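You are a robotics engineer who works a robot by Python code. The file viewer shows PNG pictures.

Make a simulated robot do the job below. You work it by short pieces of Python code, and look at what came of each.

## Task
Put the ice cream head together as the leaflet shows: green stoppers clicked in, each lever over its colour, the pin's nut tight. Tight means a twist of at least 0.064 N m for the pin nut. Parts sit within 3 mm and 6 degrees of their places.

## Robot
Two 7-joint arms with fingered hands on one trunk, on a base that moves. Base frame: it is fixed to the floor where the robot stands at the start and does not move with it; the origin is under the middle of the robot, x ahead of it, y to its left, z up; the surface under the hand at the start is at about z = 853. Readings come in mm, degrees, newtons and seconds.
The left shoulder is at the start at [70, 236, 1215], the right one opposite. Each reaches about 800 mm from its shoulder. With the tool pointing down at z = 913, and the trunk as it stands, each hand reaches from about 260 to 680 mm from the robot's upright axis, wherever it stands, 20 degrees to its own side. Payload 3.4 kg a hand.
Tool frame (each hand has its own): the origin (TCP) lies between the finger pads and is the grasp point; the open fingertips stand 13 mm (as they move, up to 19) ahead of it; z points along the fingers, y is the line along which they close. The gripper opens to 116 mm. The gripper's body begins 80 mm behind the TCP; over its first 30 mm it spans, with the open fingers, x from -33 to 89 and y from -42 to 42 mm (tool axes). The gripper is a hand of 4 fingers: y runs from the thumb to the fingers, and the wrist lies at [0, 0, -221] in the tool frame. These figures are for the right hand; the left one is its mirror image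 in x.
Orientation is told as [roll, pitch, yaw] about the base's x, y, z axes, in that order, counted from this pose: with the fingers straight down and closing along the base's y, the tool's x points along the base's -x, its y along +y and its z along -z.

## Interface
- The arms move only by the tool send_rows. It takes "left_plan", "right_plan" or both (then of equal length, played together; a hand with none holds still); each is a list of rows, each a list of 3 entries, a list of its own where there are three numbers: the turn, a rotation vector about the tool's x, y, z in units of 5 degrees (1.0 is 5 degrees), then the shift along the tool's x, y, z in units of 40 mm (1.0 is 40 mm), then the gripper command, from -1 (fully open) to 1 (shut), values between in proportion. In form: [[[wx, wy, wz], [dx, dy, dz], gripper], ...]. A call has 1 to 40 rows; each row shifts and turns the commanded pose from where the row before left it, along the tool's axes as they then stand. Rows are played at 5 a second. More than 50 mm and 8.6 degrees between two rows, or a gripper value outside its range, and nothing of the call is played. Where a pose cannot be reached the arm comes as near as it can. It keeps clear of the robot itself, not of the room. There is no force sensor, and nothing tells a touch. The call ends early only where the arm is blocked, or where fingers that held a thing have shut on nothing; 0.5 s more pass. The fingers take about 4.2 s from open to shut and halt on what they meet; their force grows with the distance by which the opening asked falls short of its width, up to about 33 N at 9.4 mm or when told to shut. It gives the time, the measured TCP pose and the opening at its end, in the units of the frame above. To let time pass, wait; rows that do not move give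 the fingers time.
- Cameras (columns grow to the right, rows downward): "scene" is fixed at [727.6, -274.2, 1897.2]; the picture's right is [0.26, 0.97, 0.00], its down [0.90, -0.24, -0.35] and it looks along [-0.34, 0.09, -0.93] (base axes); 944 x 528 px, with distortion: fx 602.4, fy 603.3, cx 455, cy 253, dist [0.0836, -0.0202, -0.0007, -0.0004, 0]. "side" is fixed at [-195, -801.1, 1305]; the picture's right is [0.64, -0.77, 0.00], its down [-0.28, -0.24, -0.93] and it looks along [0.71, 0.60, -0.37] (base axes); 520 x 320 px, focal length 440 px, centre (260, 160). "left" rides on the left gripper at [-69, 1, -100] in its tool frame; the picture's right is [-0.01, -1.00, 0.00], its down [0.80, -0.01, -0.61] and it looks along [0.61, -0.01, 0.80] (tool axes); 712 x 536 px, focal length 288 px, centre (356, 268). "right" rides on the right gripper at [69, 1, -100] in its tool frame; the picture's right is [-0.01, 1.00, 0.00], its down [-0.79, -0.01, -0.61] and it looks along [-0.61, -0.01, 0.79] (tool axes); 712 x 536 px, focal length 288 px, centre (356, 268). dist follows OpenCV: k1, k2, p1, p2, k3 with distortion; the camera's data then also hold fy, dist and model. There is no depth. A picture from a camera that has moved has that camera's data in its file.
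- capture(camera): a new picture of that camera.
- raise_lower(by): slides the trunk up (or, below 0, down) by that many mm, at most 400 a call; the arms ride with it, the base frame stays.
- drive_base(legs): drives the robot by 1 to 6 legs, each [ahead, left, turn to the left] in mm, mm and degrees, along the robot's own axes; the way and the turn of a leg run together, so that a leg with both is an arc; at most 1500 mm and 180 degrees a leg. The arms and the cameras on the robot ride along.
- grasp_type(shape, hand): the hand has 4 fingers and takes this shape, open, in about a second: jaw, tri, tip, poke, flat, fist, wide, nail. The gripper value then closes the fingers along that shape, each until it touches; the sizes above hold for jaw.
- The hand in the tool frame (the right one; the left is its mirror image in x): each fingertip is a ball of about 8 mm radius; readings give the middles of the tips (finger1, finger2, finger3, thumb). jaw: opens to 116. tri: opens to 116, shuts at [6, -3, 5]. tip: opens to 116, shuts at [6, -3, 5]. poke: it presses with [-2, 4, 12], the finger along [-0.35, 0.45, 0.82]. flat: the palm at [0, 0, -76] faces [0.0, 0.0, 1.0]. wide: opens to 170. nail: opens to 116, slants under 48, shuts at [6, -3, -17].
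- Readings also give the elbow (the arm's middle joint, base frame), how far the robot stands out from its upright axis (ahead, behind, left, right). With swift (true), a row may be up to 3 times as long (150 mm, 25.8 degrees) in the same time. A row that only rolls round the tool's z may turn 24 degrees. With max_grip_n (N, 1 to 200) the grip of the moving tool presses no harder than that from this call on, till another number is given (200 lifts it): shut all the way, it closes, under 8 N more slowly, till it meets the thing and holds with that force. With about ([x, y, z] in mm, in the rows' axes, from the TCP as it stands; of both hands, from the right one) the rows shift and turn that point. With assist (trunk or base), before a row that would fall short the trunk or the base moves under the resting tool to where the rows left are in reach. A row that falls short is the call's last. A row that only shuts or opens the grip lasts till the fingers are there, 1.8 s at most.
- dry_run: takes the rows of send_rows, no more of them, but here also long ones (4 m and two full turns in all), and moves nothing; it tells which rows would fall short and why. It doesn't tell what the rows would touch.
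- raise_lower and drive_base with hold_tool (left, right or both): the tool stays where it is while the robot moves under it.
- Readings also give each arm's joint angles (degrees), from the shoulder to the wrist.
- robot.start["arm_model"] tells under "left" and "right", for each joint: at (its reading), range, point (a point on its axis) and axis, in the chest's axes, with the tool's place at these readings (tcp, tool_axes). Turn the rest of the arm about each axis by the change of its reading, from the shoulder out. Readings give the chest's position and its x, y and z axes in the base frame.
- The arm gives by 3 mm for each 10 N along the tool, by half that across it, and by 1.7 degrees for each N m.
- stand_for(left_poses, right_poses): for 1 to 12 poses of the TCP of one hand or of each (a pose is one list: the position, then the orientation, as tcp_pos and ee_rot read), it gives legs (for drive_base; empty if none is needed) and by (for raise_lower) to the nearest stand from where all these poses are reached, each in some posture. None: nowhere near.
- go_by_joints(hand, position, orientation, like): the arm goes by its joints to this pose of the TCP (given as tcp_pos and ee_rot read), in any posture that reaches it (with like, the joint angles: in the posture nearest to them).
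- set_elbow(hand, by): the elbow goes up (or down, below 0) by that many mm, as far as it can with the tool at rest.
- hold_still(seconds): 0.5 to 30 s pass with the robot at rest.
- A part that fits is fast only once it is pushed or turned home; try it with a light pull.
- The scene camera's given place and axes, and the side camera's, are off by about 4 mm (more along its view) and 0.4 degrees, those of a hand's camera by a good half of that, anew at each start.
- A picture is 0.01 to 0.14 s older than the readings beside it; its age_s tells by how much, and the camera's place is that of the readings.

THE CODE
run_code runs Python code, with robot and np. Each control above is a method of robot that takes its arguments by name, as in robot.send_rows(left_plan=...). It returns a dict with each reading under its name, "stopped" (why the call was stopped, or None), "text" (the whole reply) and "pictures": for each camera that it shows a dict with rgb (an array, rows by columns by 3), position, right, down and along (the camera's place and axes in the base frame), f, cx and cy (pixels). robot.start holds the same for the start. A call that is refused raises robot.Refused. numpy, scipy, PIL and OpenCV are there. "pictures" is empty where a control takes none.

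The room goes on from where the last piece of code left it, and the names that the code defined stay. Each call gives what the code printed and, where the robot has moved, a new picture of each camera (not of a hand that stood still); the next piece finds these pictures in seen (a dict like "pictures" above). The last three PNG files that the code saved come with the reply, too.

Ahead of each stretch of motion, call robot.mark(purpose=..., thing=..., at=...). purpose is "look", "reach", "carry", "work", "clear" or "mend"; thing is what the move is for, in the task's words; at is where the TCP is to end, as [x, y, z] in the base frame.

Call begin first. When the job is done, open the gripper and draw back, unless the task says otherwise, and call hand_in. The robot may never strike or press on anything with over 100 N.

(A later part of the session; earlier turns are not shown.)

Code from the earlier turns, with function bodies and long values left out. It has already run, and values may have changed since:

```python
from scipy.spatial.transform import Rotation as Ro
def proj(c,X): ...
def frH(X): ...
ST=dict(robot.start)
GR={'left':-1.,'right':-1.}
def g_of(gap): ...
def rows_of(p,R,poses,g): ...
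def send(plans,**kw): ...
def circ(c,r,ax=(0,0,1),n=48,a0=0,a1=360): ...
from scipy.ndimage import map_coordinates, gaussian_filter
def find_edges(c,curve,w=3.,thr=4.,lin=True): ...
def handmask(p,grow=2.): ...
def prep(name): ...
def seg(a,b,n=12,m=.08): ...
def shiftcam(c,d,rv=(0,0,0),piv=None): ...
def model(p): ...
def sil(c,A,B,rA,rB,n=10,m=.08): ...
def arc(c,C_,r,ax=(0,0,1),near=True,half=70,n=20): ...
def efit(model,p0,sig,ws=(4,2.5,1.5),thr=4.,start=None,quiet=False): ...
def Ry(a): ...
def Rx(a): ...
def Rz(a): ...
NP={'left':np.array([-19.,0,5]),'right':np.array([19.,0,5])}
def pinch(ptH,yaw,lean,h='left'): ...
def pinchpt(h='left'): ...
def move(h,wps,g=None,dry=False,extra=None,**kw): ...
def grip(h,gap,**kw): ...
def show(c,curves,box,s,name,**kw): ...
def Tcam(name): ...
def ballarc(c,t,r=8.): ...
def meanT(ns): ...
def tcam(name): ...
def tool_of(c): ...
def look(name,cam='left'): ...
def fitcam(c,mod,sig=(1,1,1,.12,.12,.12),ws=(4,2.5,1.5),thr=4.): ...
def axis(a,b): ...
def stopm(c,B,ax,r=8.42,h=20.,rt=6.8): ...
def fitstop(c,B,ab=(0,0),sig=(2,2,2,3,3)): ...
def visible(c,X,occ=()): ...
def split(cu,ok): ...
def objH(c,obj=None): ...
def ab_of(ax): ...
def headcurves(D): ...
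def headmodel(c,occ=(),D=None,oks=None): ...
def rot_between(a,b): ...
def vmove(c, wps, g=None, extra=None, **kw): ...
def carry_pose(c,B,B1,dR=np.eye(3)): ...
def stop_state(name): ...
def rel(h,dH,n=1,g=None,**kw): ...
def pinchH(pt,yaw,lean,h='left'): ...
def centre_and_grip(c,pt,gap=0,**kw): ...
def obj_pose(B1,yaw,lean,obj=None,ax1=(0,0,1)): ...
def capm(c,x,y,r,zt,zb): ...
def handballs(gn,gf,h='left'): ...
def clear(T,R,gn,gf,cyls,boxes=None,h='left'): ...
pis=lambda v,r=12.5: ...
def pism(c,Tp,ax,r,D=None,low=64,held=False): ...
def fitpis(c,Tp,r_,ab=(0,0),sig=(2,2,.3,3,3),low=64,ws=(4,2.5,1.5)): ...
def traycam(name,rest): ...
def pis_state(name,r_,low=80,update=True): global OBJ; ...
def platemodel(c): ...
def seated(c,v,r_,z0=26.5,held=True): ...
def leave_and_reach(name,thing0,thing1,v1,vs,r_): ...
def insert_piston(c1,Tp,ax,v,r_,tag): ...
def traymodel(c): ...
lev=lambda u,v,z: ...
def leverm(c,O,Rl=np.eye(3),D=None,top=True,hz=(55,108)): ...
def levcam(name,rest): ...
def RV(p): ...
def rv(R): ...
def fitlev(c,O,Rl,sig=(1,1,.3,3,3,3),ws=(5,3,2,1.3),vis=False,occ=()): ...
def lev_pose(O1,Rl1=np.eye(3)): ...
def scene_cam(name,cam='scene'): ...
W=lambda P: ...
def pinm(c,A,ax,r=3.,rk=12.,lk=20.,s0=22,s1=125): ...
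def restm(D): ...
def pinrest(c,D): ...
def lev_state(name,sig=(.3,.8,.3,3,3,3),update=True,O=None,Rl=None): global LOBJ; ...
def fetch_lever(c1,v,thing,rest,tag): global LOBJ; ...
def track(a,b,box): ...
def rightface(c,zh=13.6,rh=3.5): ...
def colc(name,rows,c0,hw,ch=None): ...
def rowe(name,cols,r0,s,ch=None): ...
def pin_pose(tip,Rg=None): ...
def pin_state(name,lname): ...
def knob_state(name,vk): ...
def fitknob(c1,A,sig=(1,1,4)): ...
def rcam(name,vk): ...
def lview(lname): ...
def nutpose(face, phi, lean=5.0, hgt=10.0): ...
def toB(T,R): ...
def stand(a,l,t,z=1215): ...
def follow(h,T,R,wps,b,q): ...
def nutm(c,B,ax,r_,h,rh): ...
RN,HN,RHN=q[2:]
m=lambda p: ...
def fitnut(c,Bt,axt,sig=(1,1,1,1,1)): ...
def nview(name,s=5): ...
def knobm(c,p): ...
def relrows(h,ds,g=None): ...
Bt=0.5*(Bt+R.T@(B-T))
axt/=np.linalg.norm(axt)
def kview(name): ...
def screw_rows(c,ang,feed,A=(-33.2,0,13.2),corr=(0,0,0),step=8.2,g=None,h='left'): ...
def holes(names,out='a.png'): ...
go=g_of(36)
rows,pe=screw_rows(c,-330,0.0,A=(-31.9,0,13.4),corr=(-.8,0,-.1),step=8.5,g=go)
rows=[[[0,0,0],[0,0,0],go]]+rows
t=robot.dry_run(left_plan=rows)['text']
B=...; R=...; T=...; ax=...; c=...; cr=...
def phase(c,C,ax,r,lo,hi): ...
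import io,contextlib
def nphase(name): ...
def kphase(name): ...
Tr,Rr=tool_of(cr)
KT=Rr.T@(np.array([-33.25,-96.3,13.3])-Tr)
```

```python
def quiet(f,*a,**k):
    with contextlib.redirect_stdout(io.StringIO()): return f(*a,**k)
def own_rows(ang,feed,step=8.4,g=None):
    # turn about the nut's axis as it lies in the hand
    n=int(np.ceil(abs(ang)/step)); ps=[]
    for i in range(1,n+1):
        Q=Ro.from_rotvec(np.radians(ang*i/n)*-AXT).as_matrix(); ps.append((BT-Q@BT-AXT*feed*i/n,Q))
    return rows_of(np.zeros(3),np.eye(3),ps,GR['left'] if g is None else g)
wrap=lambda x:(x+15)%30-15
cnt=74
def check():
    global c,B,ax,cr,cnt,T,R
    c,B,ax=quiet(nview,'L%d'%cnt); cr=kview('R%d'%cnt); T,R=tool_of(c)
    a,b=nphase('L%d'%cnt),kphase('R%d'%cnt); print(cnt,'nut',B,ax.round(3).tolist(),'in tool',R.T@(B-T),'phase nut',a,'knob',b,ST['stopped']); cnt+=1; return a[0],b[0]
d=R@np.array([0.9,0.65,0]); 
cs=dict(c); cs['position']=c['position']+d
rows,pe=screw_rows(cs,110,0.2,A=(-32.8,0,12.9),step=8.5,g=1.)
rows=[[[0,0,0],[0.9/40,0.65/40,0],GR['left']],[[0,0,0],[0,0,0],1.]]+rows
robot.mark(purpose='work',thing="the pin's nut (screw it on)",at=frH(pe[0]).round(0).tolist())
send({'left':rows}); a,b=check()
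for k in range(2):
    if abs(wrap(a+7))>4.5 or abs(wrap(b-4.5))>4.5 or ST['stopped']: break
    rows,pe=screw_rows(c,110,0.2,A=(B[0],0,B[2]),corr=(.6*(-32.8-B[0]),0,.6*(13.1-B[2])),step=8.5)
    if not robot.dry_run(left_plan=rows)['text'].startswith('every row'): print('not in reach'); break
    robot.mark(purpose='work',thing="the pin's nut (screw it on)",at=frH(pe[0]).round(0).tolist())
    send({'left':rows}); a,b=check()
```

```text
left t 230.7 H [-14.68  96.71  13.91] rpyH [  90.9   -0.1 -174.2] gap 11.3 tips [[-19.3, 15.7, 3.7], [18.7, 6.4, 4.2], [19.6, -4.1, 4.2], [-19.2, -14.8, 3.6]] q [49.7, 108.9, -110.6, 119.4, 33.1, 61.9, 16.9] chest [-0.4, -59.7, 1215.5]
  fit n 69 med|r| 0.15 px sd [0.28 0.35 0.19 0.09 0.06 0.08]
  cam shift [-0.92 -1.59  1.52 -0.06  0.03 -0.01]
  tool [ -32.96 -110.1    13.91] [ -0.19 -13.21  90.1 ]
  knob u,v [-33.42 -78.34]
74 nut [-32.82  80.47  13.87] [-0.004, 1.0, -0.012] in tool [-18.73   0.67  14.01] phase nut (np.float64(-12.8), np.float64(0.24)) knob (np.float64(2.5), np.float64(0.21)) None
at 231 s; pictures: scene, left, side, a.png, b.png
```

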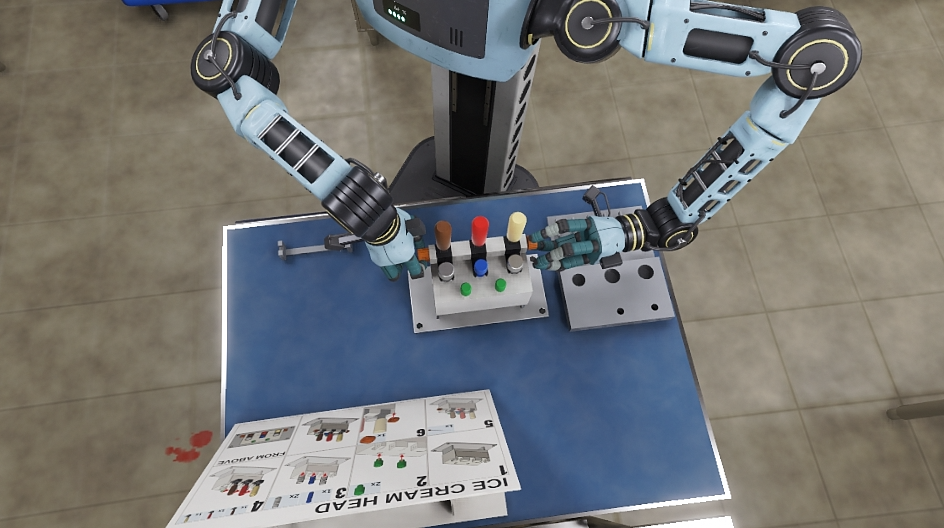

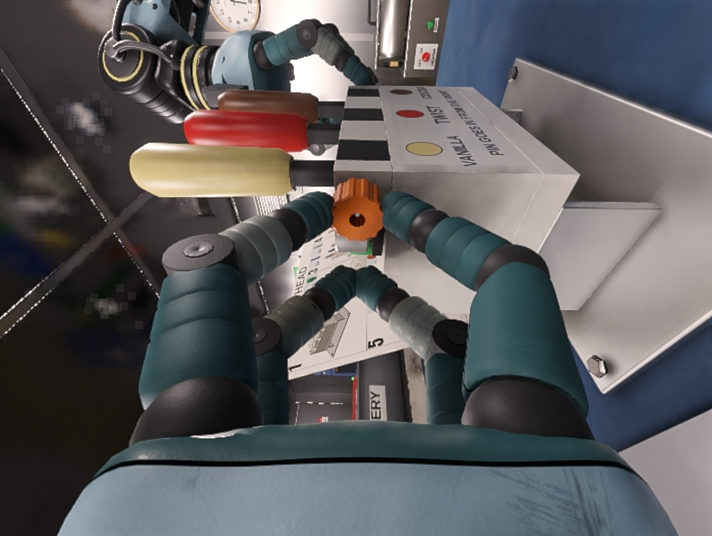

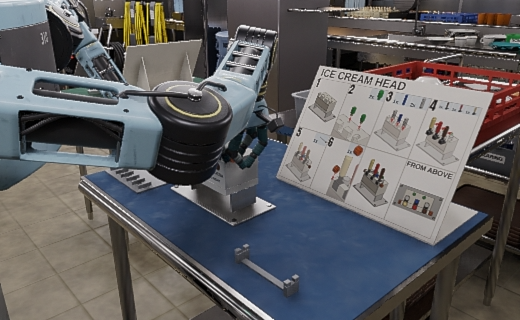

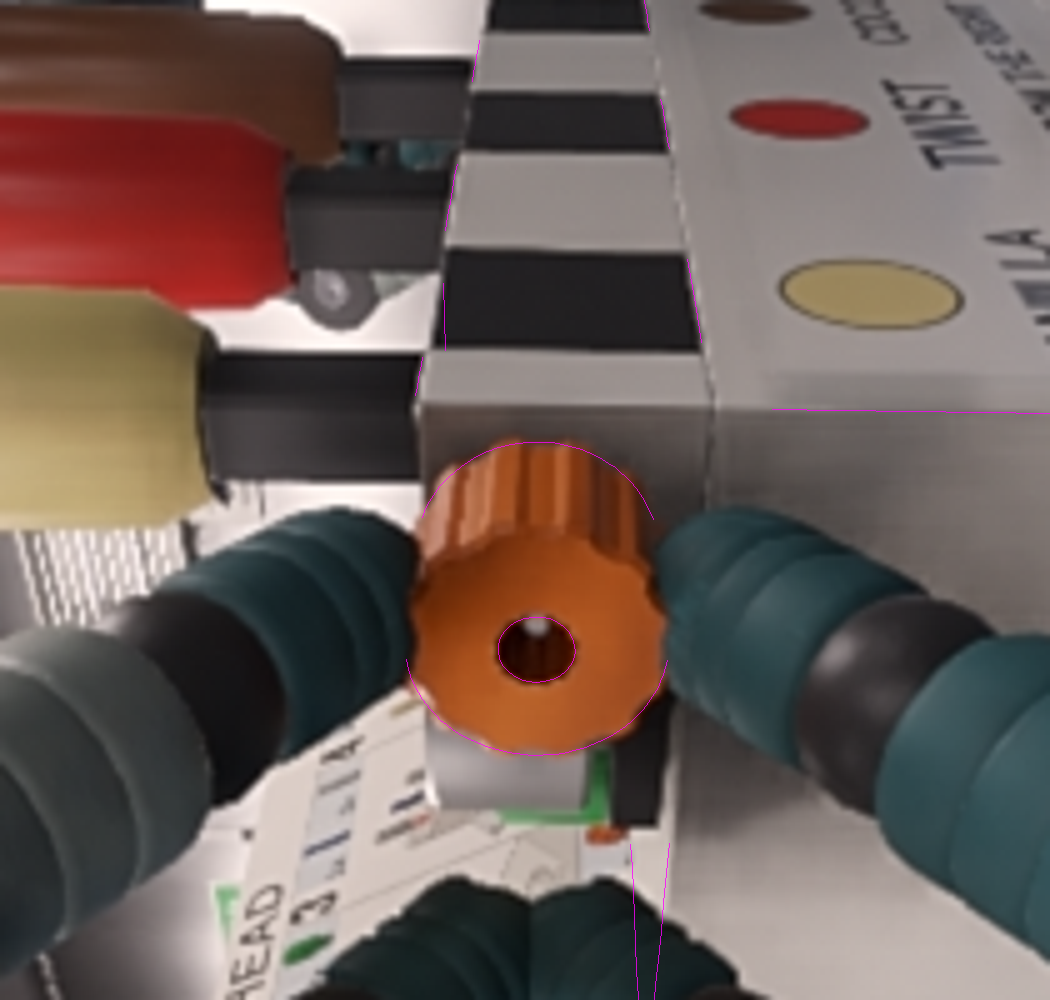

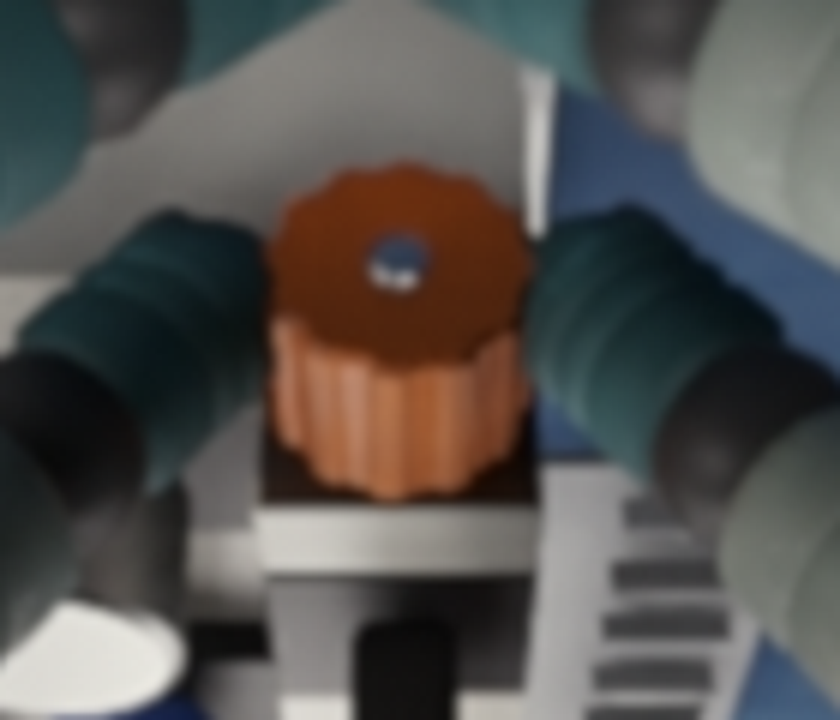

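```python
a0=a
for k in range(2):
    rows,pe=screw_rows(c,106,0.3,A=(B[0],0,B[2]),corr=(.6*(-32.8-B[0]),0,.6*(13.1-B[2])),step=8.5)
    if not robot.dry_run(left_plan=rows)['text'].startswith('every row'): print('not in reach'); break
    robot.mark(purpose='work',thing="the pin's nut (screw it on)",at=frH(pe[0]).round(0).tolist())
    send({'left':rows}); a,b=check()
    if abs(wrap(a-a0))>3.5 or abs(wrap(b-4))>4.5 or ST['stopped']: break
holes(['L72']+['L%d'%i for i in range(74,cnt)],'c.png')
```

```text
left t 236.7 H [-36.54  94.92  31.31] rpyH [-107.6   73.1  -19.2] gap 11.3 tips [[-19.3, 15.7, 3.7], [18.7, 6.4, 4.2], [19.6, -4.1, 4.2], [-18.4, -14.3, 3.4]] q [69.3, 111.8, -123.6, 118.2, 18.7, 65.8, -77.4] chest [-0.5, -59.6, 1213.9]
  fit n 67 med|r| 0.17 px sd [0.28 0.36 0.2  0.09 0.06 0.08]
  cam shift [-1.08 -1.51  1.37 -0.06  0.02 -0.01]
  tool [ -32.98 -110.02   13.84] [ -0.22 -13.2   90.09]
  knob u,v [-33.44 -78.43]
75 nut [-32.66  80.07  13.74] [-0.001, 1.0, 0.01] in tool [-18.43   0.31  14.  ] phase nut (np.float64(13.0), np.float64(0.16)) knob (np.float64(2.3), np.float64(0.23)) None
at 237 s; pictures: scene, left, side, a.png, b.png, c.png
```

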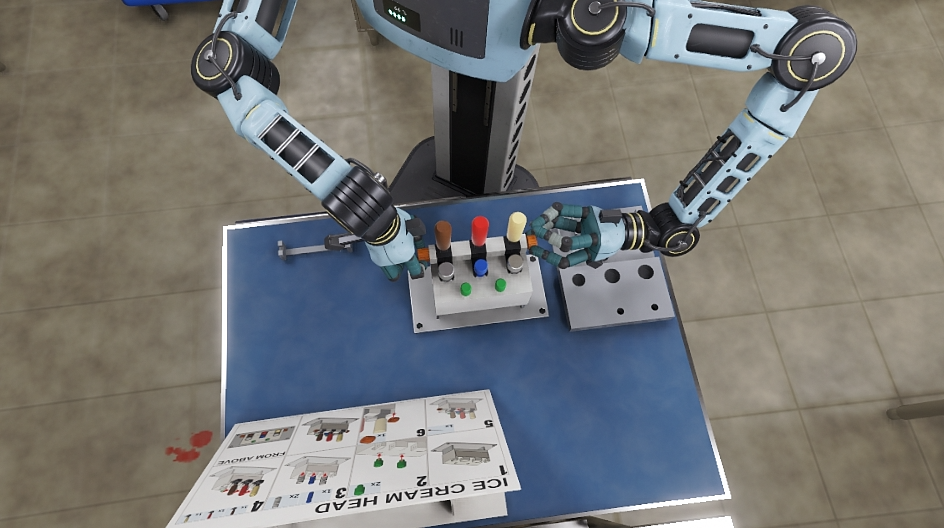

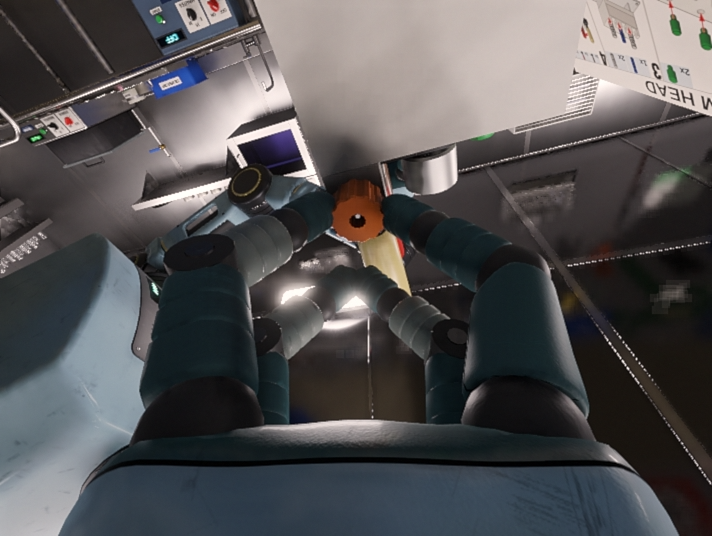

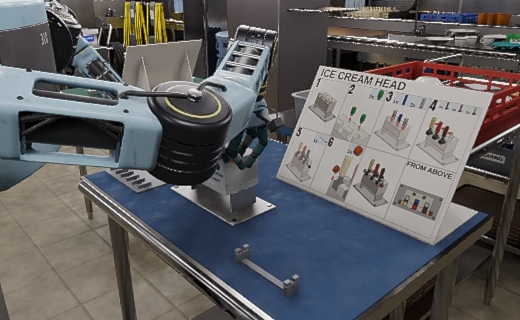

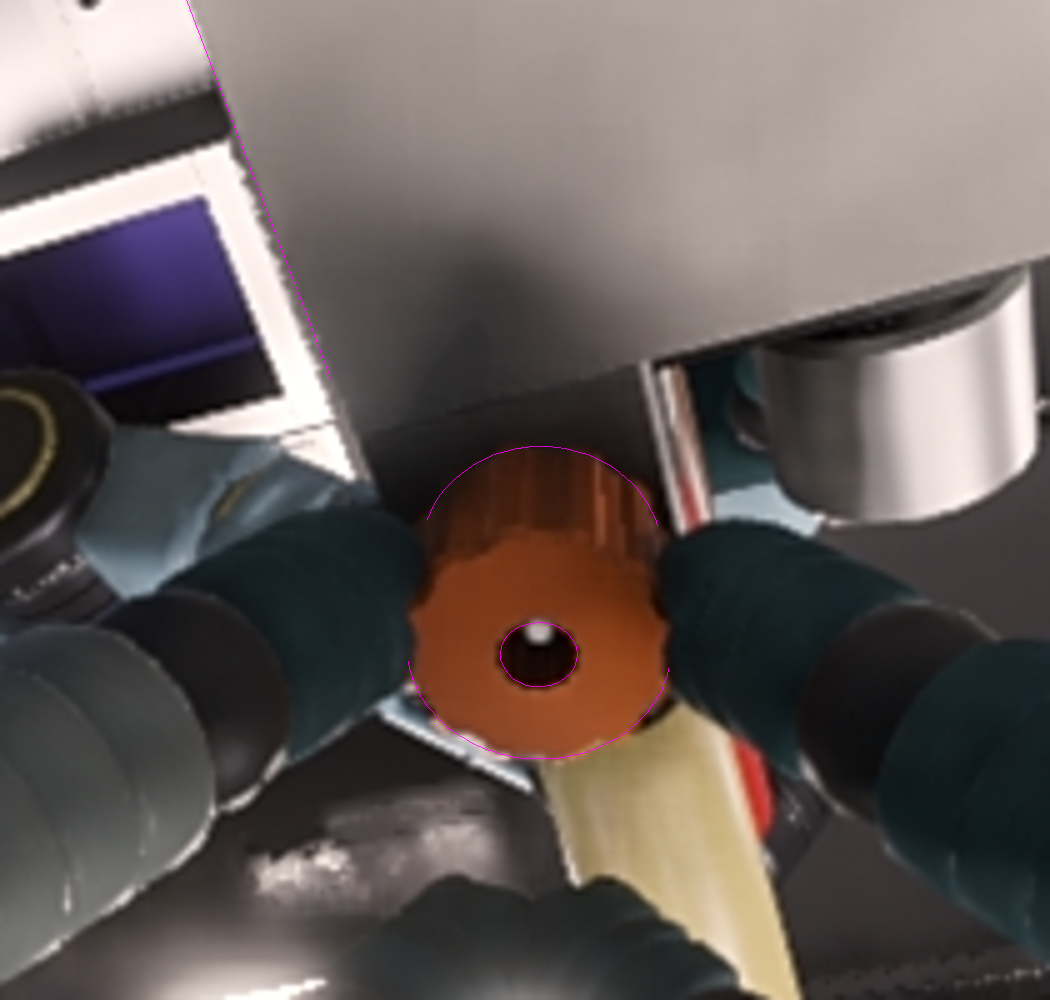

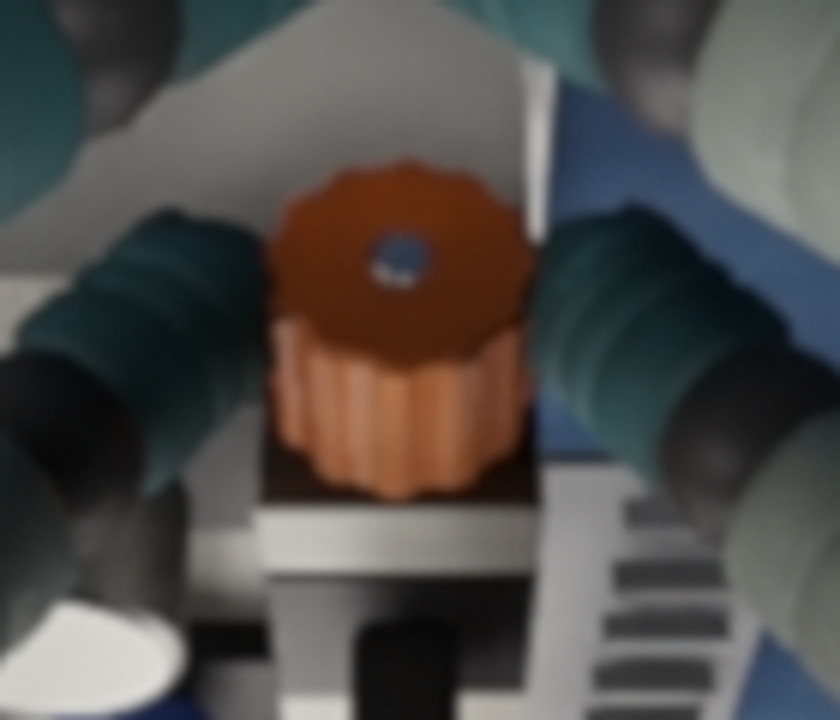

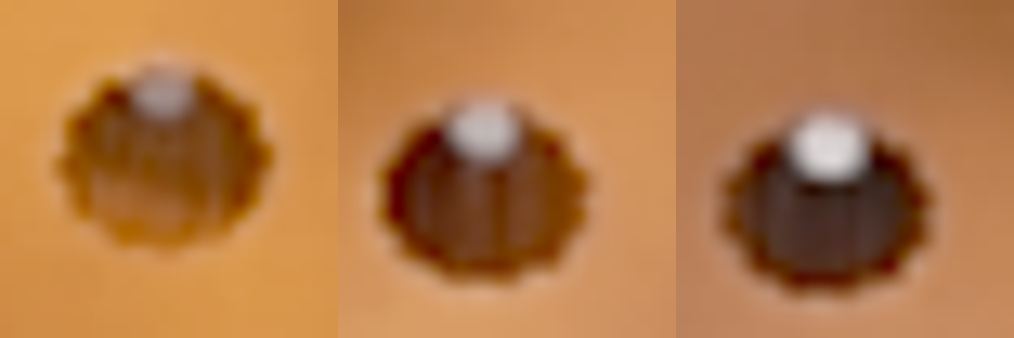

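```python
rows,pe=screw_rows(c,106,0.5,A=(B[0],0,B[2]),corr=(.6*(-33.3-B[0]),0,.6*(13.1-B[2])),step=8.5)
t=robot.dry_run(left_plan=rows)['text']; print(t)
if t.startswith('every row'):
    robot.mark(purpose='work',thing="the pin's nut (screw it on)",at=frH(pe[0]).round(0).tolist())
    send({'left':rows}); a,b=check()
holes(['L72']+['L%d'%i for i in range(74,cnt)],'c.png'); print(ST["left joints allow a turn about the tool's z of"])
```

```text
every row is in reach
left fingertips at the last pose, as now bent (base frame): [[426.0, -56.0, 979.0], [389.0, -48.0, 968.0], [384.0, -47.0, 976.0], [409.0, -54.0, 1005.0]]
left t 242.6 H [-47.03  94.9    5.51] rpyH [-85.6 -31.8  -6.6] gap 11.1 tips [[-19.3, 15.7, 3.7], [18.7, 6.4, 4.2], [19.6, -4.1, 4.2], [-19.0, -15.1, 4.1]] q [91.7, 122.9, -135.6, 120.4, -5.8, 58.0, -163.2] chest [-0.1, -58.8, 1213.7]
  fit n 67 med|r| 0.19 px sd [0.28 0.36 0.21 0.09 0.06 0.08]
  cam shift [-1.12 -1.57  1.48 -0.06  0.02 -0.01]
  tool [ -32.97 -109.88   13.74] [ -0.2  -13.19  90.1 ]
  knob u,v [-33.41 -78.51]
76 nut [-32.23  80.22  14.41] [0.007, 1.0, 0.002] in tool [-18.69   0.08  13.28] phase nut (np.float64(14.4), np.float64(0.14)) knob (np.float64(2.7), np.float64(0.22)) None
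[30.0, -360.0]
at 244 s; pictures: scene, left, side, a.png, b.png, c.png
```

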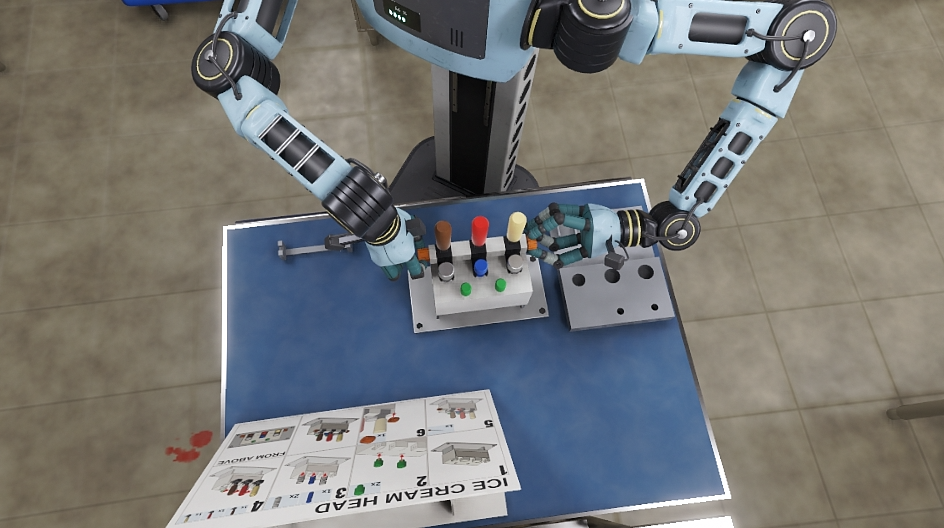

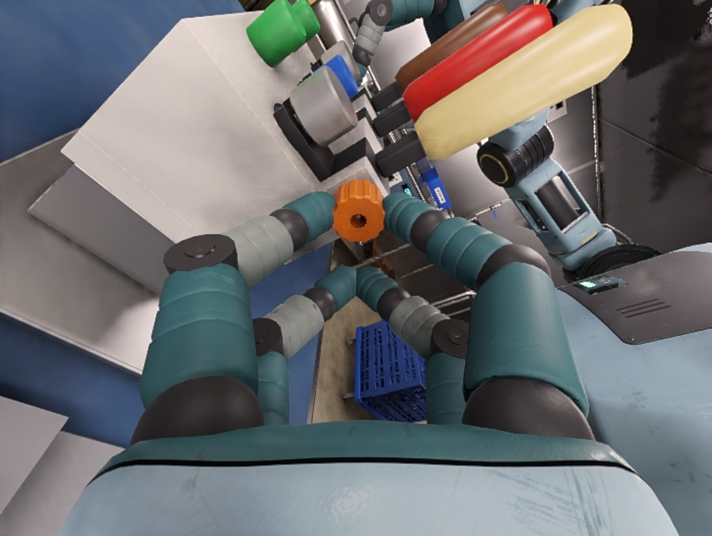

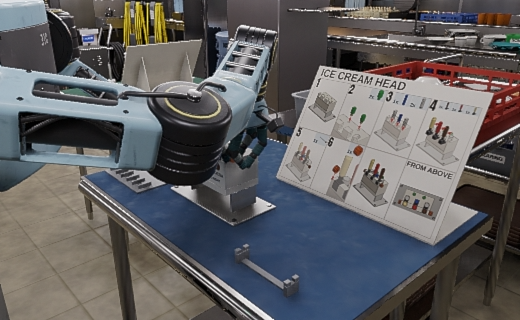

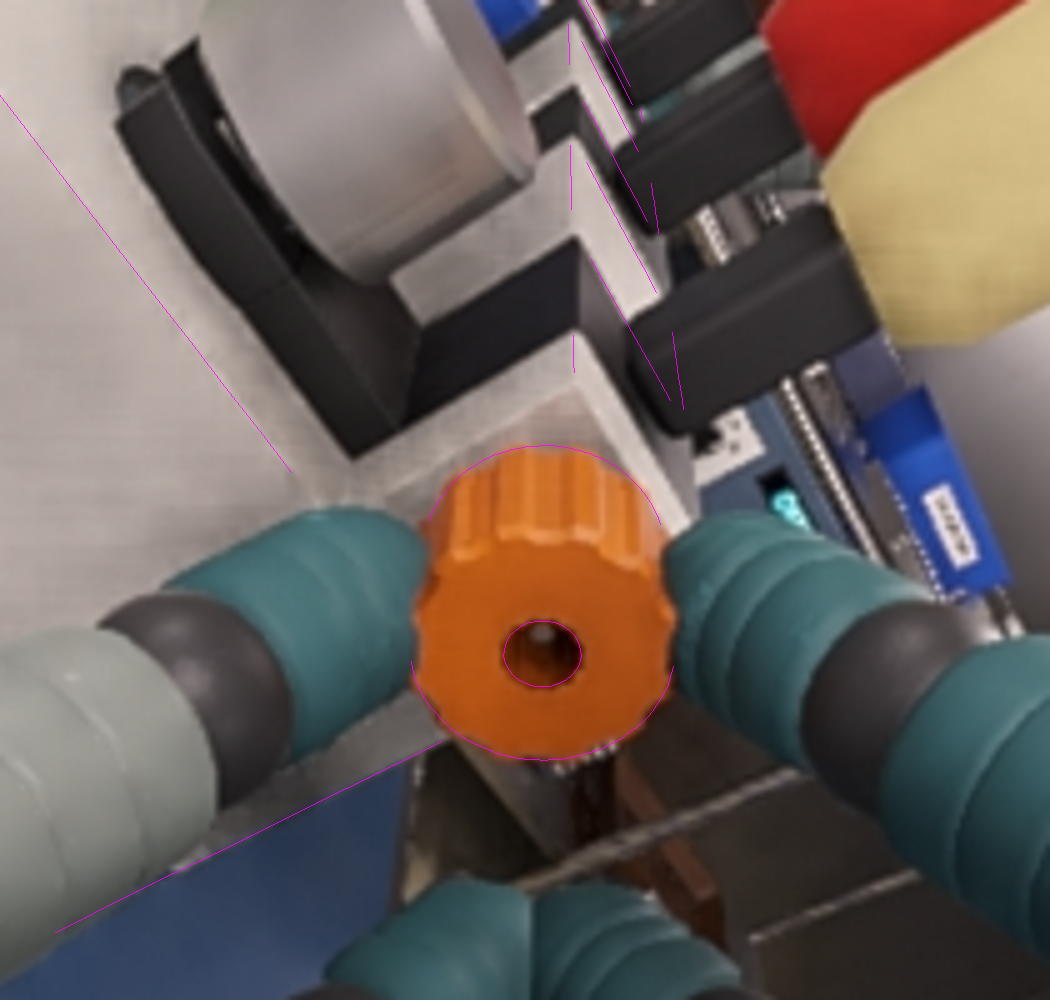

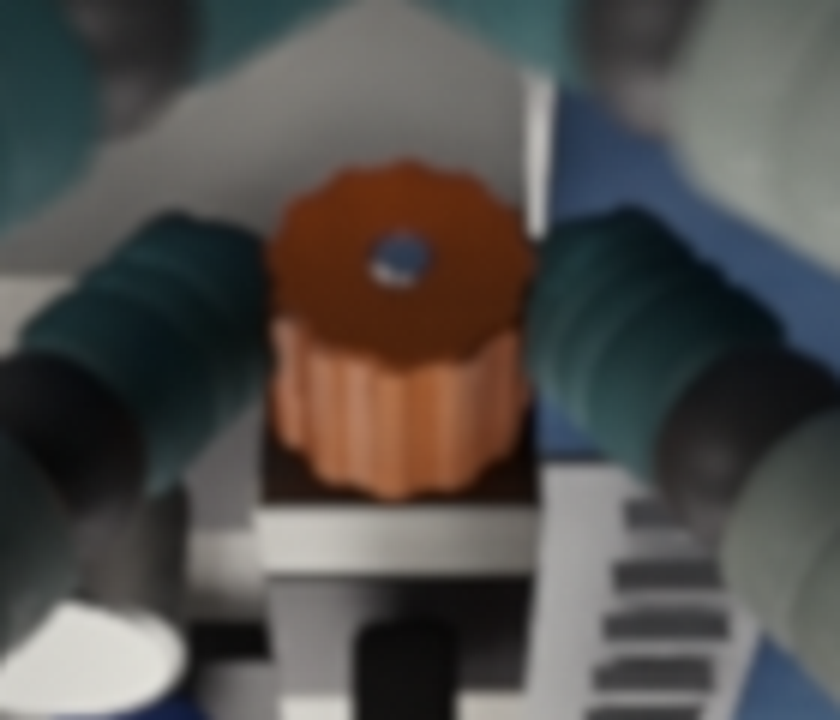

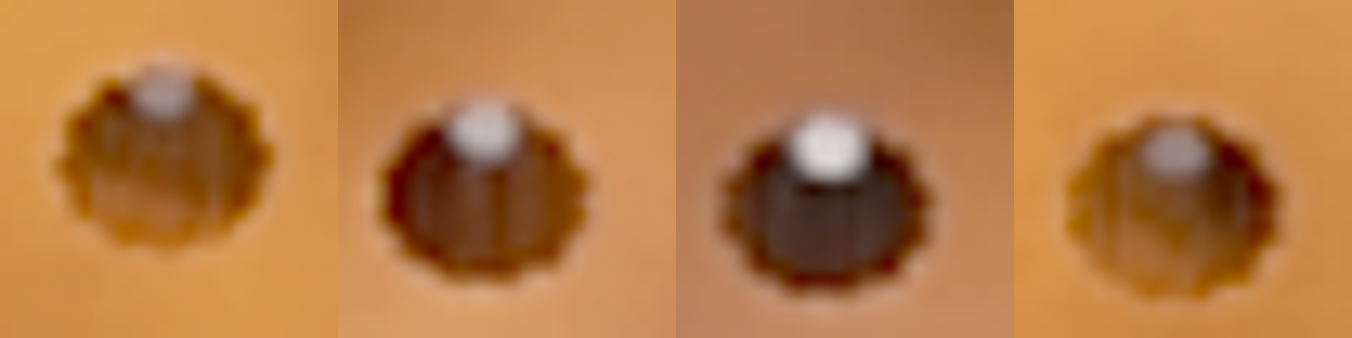

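```python
def rebite(ang=330):
    global c,B,ax,T,R
    rows,pe=screw_rows(c,-ang,-0.3,A=(B[0],0,B[2]),corr=(-33.-B[0],0,12.9-B[2]),step=8.5,g=go)
    rows=[[[0,0,0],[0,0,0],go]]+rows
    t=robot.dry_run(left_plan=rows)['text']
    if not t.startswith('every row'): print(t); return None
    robot.mark(purpose='work',thing="the pin's nut (new bite for the next turn)",at=frH(pe[0]).round(0).tolist())
    send({'left':rows}); return check()
ab=rebite(); print(ST["left joints allow a turn about the tool's z of"])
```

```text
left t 254.9 H [-41.54  97.57  -1.99] rpyH [-78.8 -61.2 -11.7] gap 36.4 tips [[-19.1, 26.5, 4.7], [18.6, 25.0, 4.8], [19.3, -25.4, 5.6], [-18.9, -25.5, 3.7]] q [26.6, 109.2, -91.0, 120.5, 30.3, 61.6, 134.6] chest [-1.0, -58.8, 1213.9]
  fit n 67 med|r| 0.16 px sd [0.28 0.36 0.2  0.09 0.06 0.09]
  cam shift [-0.96 -1.55  1.49 -0.06  0.04  0.  ]
  tool [ -32.88 -109.78   13.73] [ -0.18 -13.18  90.1 ]
  knob u,v [-33.21 -78.29]
77 nut [-33.33  80.66  12.56] [0.002, 1.0, 0.009] in tool [-18.96   0.15  14.56] phase nut (np.float64(-14.5), np.float64(0.24)) knob (np.float64(6.1), np.float64(0.17)) None
[360.0, -40.0]
at 256 s; pictures: scene, left, side, a.png, b.png
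```

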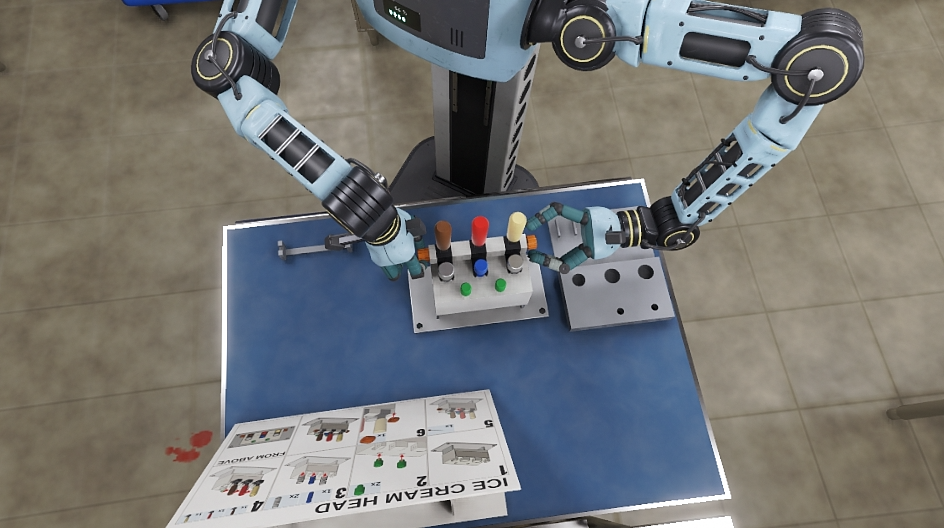

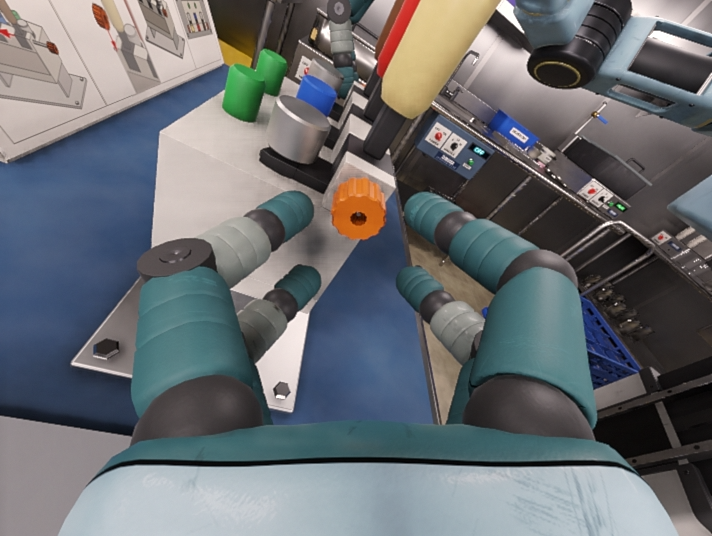

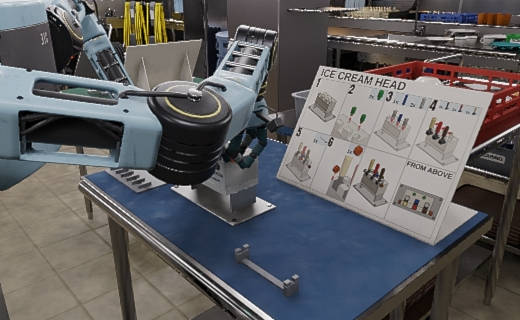

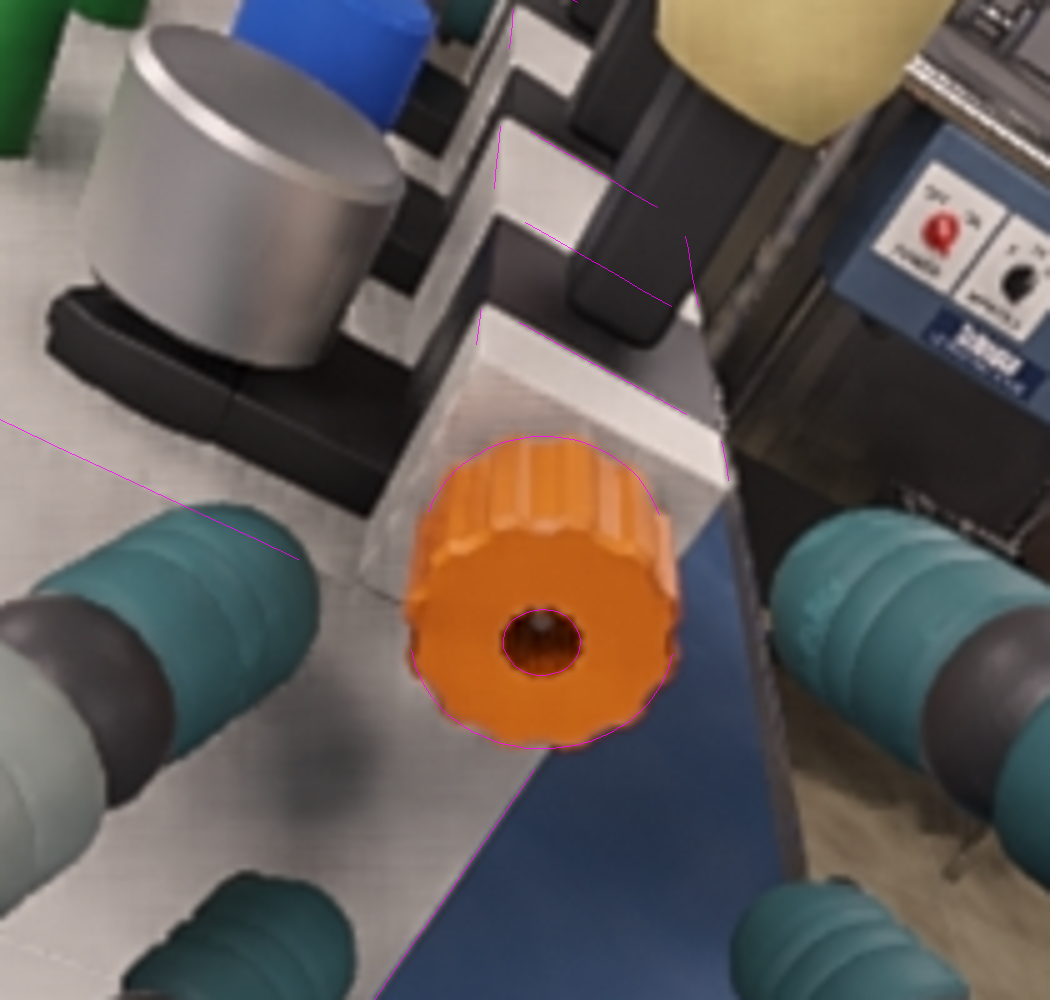

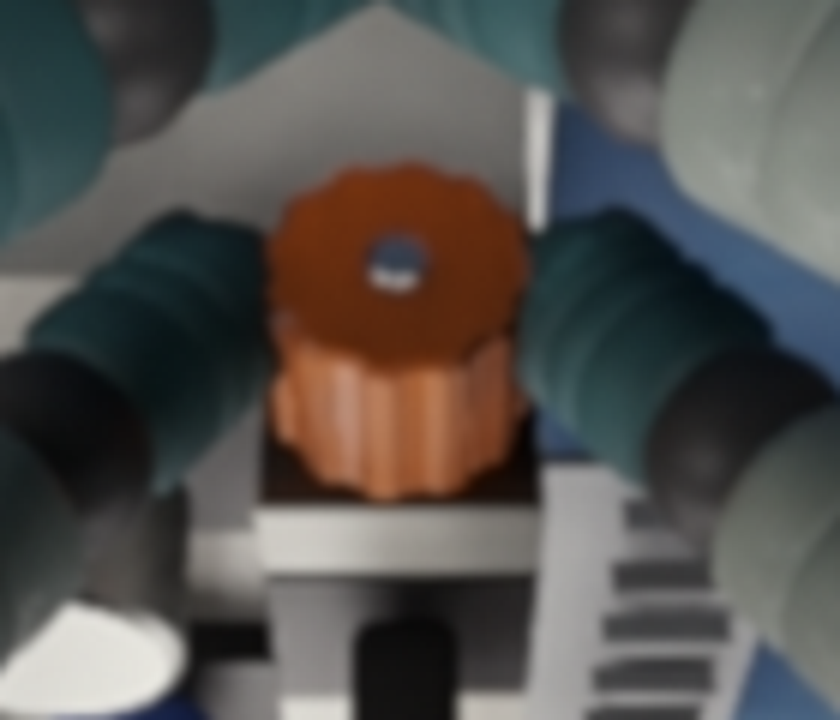

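```python
def bite(ang=105,feed=.3,**kw):
    dt=R.T@(B-T)-np.array([-19.2,0.4,14.1]); cs=dict(c); cs['position']=c['position']+R@dt
    rows,pe=screw_rows(cs,ang,feed,A=(B[0],0,B[2]),step=8.5,g=1.)
    rows=[[[0,0,0],(dt/40).tolist(),GR['left']],[[0,0,0],[0,0,0],1.]]+rows
    robot.mark(purpose='work',thing="the pin's nut (screw it tight)",at=frH(pe[0]).round(0).tolist())
    send({'left':rows},**kw); return check()
def onward(ang=105,feed=.3,**kw):
    rows,pe=screw_rows(c,ang,feed,A=(B[0],0,B[2]),corr=(.6*(-33.1-B[0]),0,.6*(13.0-B[2])),step=8.5)
    t=robot.dry_run(left_plan=rows)['text']
    if not t.startswith('every row'): print(t); return None
    robot.mark(purpose='work',thing="the pin's nut (screw it tight)",at=frH(pe[0]).round(0).tolist())
    send({'left':rows},**kw); return check()
a,b=bite()
holes(['L73','L74','L77','L78'],'c.png')
```

```text
left t 261.1 H [-15.99  96.02   8.41] rpyH [  89.3  -13.  -174. ] gap 10.7 tips [[-18.7, 16.0, 4.3], [19.3, 5.9, 5.2], [18.6, -5.2, 5.0], [-19.3, -16.5, 3.5]] q [48.7, 109.3, -109.7, 120.0, 32.8, 60.3, 30.0] chest [-1.2, -59.1, 1214.1]
  fit n 67 med|r| 0.18 px sd [0.28 0.36 0.2  0.09 0.06 0.08]
  cam shift [-0.87 -1.54  1.39 -0.06  0.04 -0.01]
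  tool [ -32.83 -109.87   13.74] [ -0.19 -13.18  90.09]
  knob u,v [-33.54 -78.26]
78 nut [-32.73  79.86  12.11] [-0.009, 1.0, -0.006] in tool [-17.98  -0.22  14.73] phase nut (np.float64(11.0), np.float64(0.36)) knob (np.float64(2.8), np.float64(0.2)) None
at 262 s; pictures: scene, left, side, a.png, b.png, c.png
```

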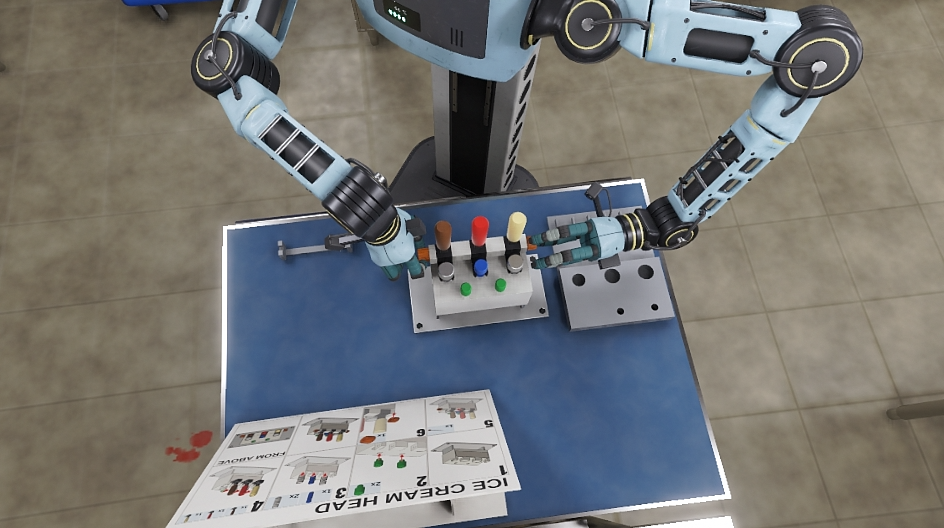

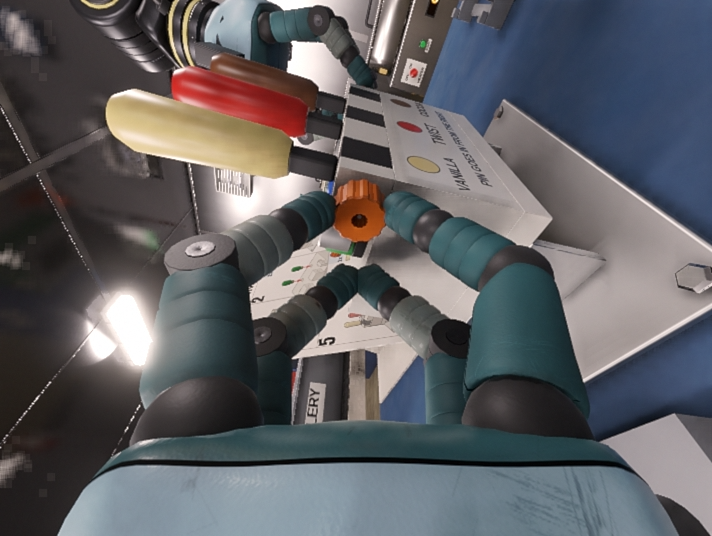

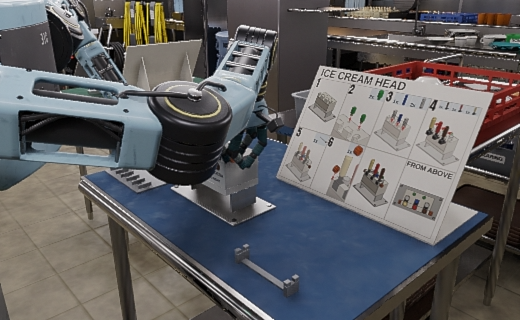

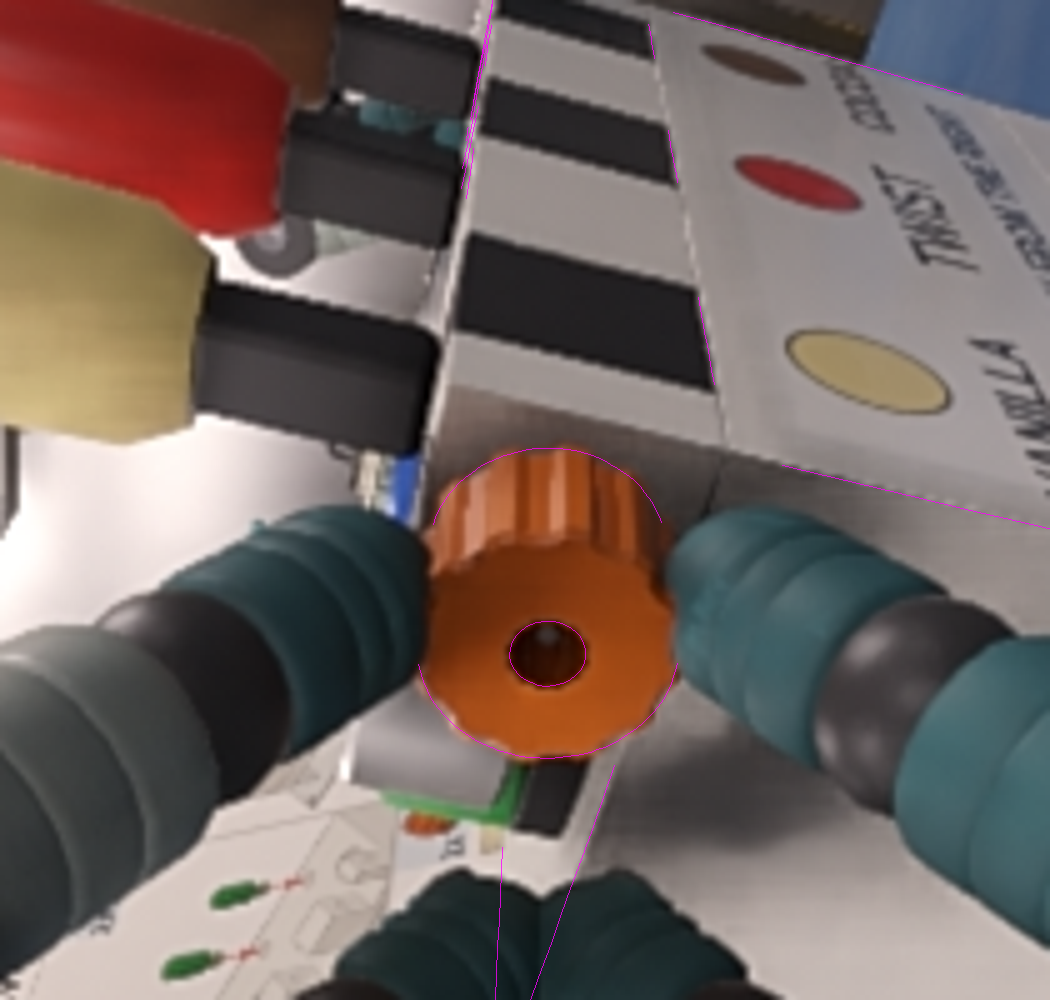

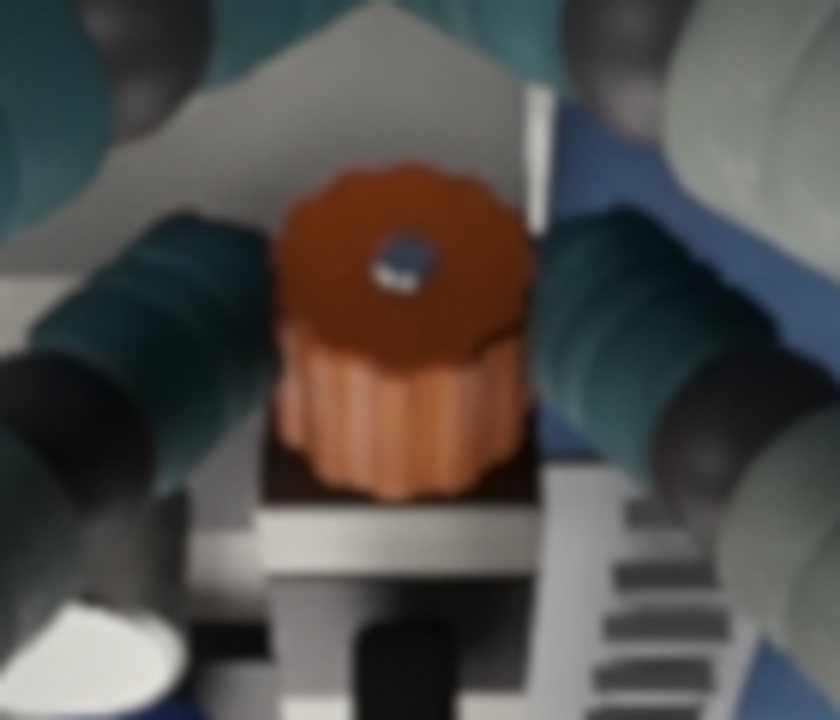

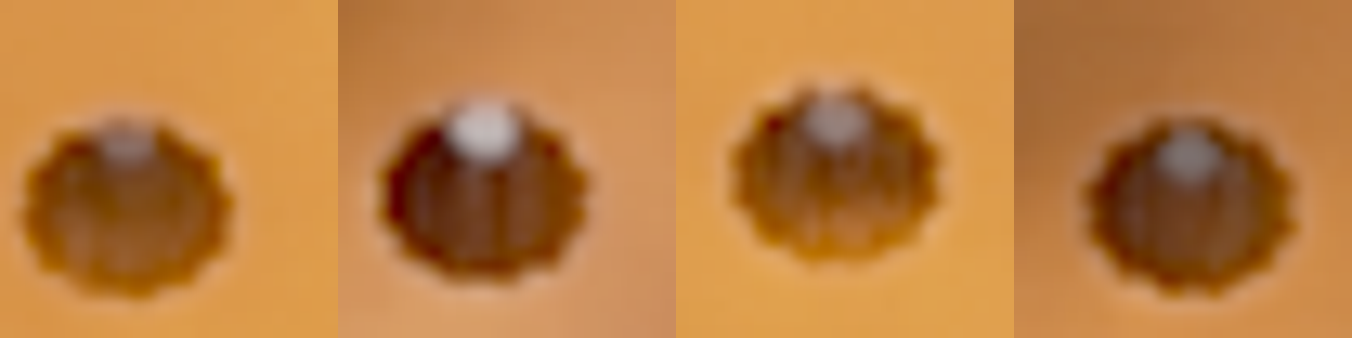

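```python
a0=a
for k in range(2):
    a,b=onward(106 if k==0 else 108,.2)
    if abs(wrap(a-a0))>5 or abs(wrap(b-4))>4.5 or ST['stopped']: break
holes(['L77']+['L%d'%i for i in range(78,cnt)],'c.png');print(ST["left joints allow a turn about the tool's z of"])
```

```text
left t 267.1 H [-34.16  96.76  29.81] rpyH [-153.9   83.1  -64.9] gap 10.1 tips [[-18.6, 16.1, 4.9], [19.3, 5.9, 5.2], [18.6, -5.4, 5.3], [-19.3, -16.5, 3.5]] q [65.6, 110.0, -122.2, 117.5, 22.7, 67.0, -68.0] chest [-1.2, -59.0, 1213.8]
  fit n 69 med|r| 0.21 px sd [0.28 0.36 0.21 0.09 0.06 0.08]
  cam shift [-0.99 -1.54  1.39 -0.06  0.02 -0.01]
  tool [ -32.96 -109.87   13.74] [ -0.2  -13.19  90.1 ]
  knob u,v [-33.52 -78.37]
79 nut [-32.01  80.79  11.35] [0.002, 1.0, 0.004] in tool [-18.47  -0.77  14.17] phase nut (np.float64(11.7), np.float64(0.38)) knob (np.float64(2.1), np.float64(0.23)) None
left t 271.4 H [-47.84  97.11   6.71] rpyH [-86.7 -21.   -6.8] gap 10.6 tips [[-18.6, 16.1, 4.9], [19.5, 4.1, 5.5], [18.7, -4.3, 5.4], [-19.3, -16.5, 3.5]] q [88.4, 119.8, -134.4, 119.1, -2.2, 59.4, -155.8] chest [-2.6, -59.1, 1215.5]
  fit n 69 med|r| 0.21 px sd [0.29 0.35 0.2  0.09 0.06 0.09]
  cam shift [-0.92 -1.51  1.32 -0.07  0.04 -0.  ]
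  tool [ -33.06 -109.93   13.91] [ -0.22 -13.21  90.12]
  knob u,v [-33.49 -78.3 ]
80 nut [-32.12  78.51  11.91] [0.014, 1.0, 0.001] in tool [-17.98  -0.57  14.47] phase nut (np.float64(11.5), np.float64(0.37)) knob (np.float64(1.7), np.float64(0.25)) None
[50.0, -360.0]
at 272 s; pictures: scene, left, side, a.png, b.png, c.png
```

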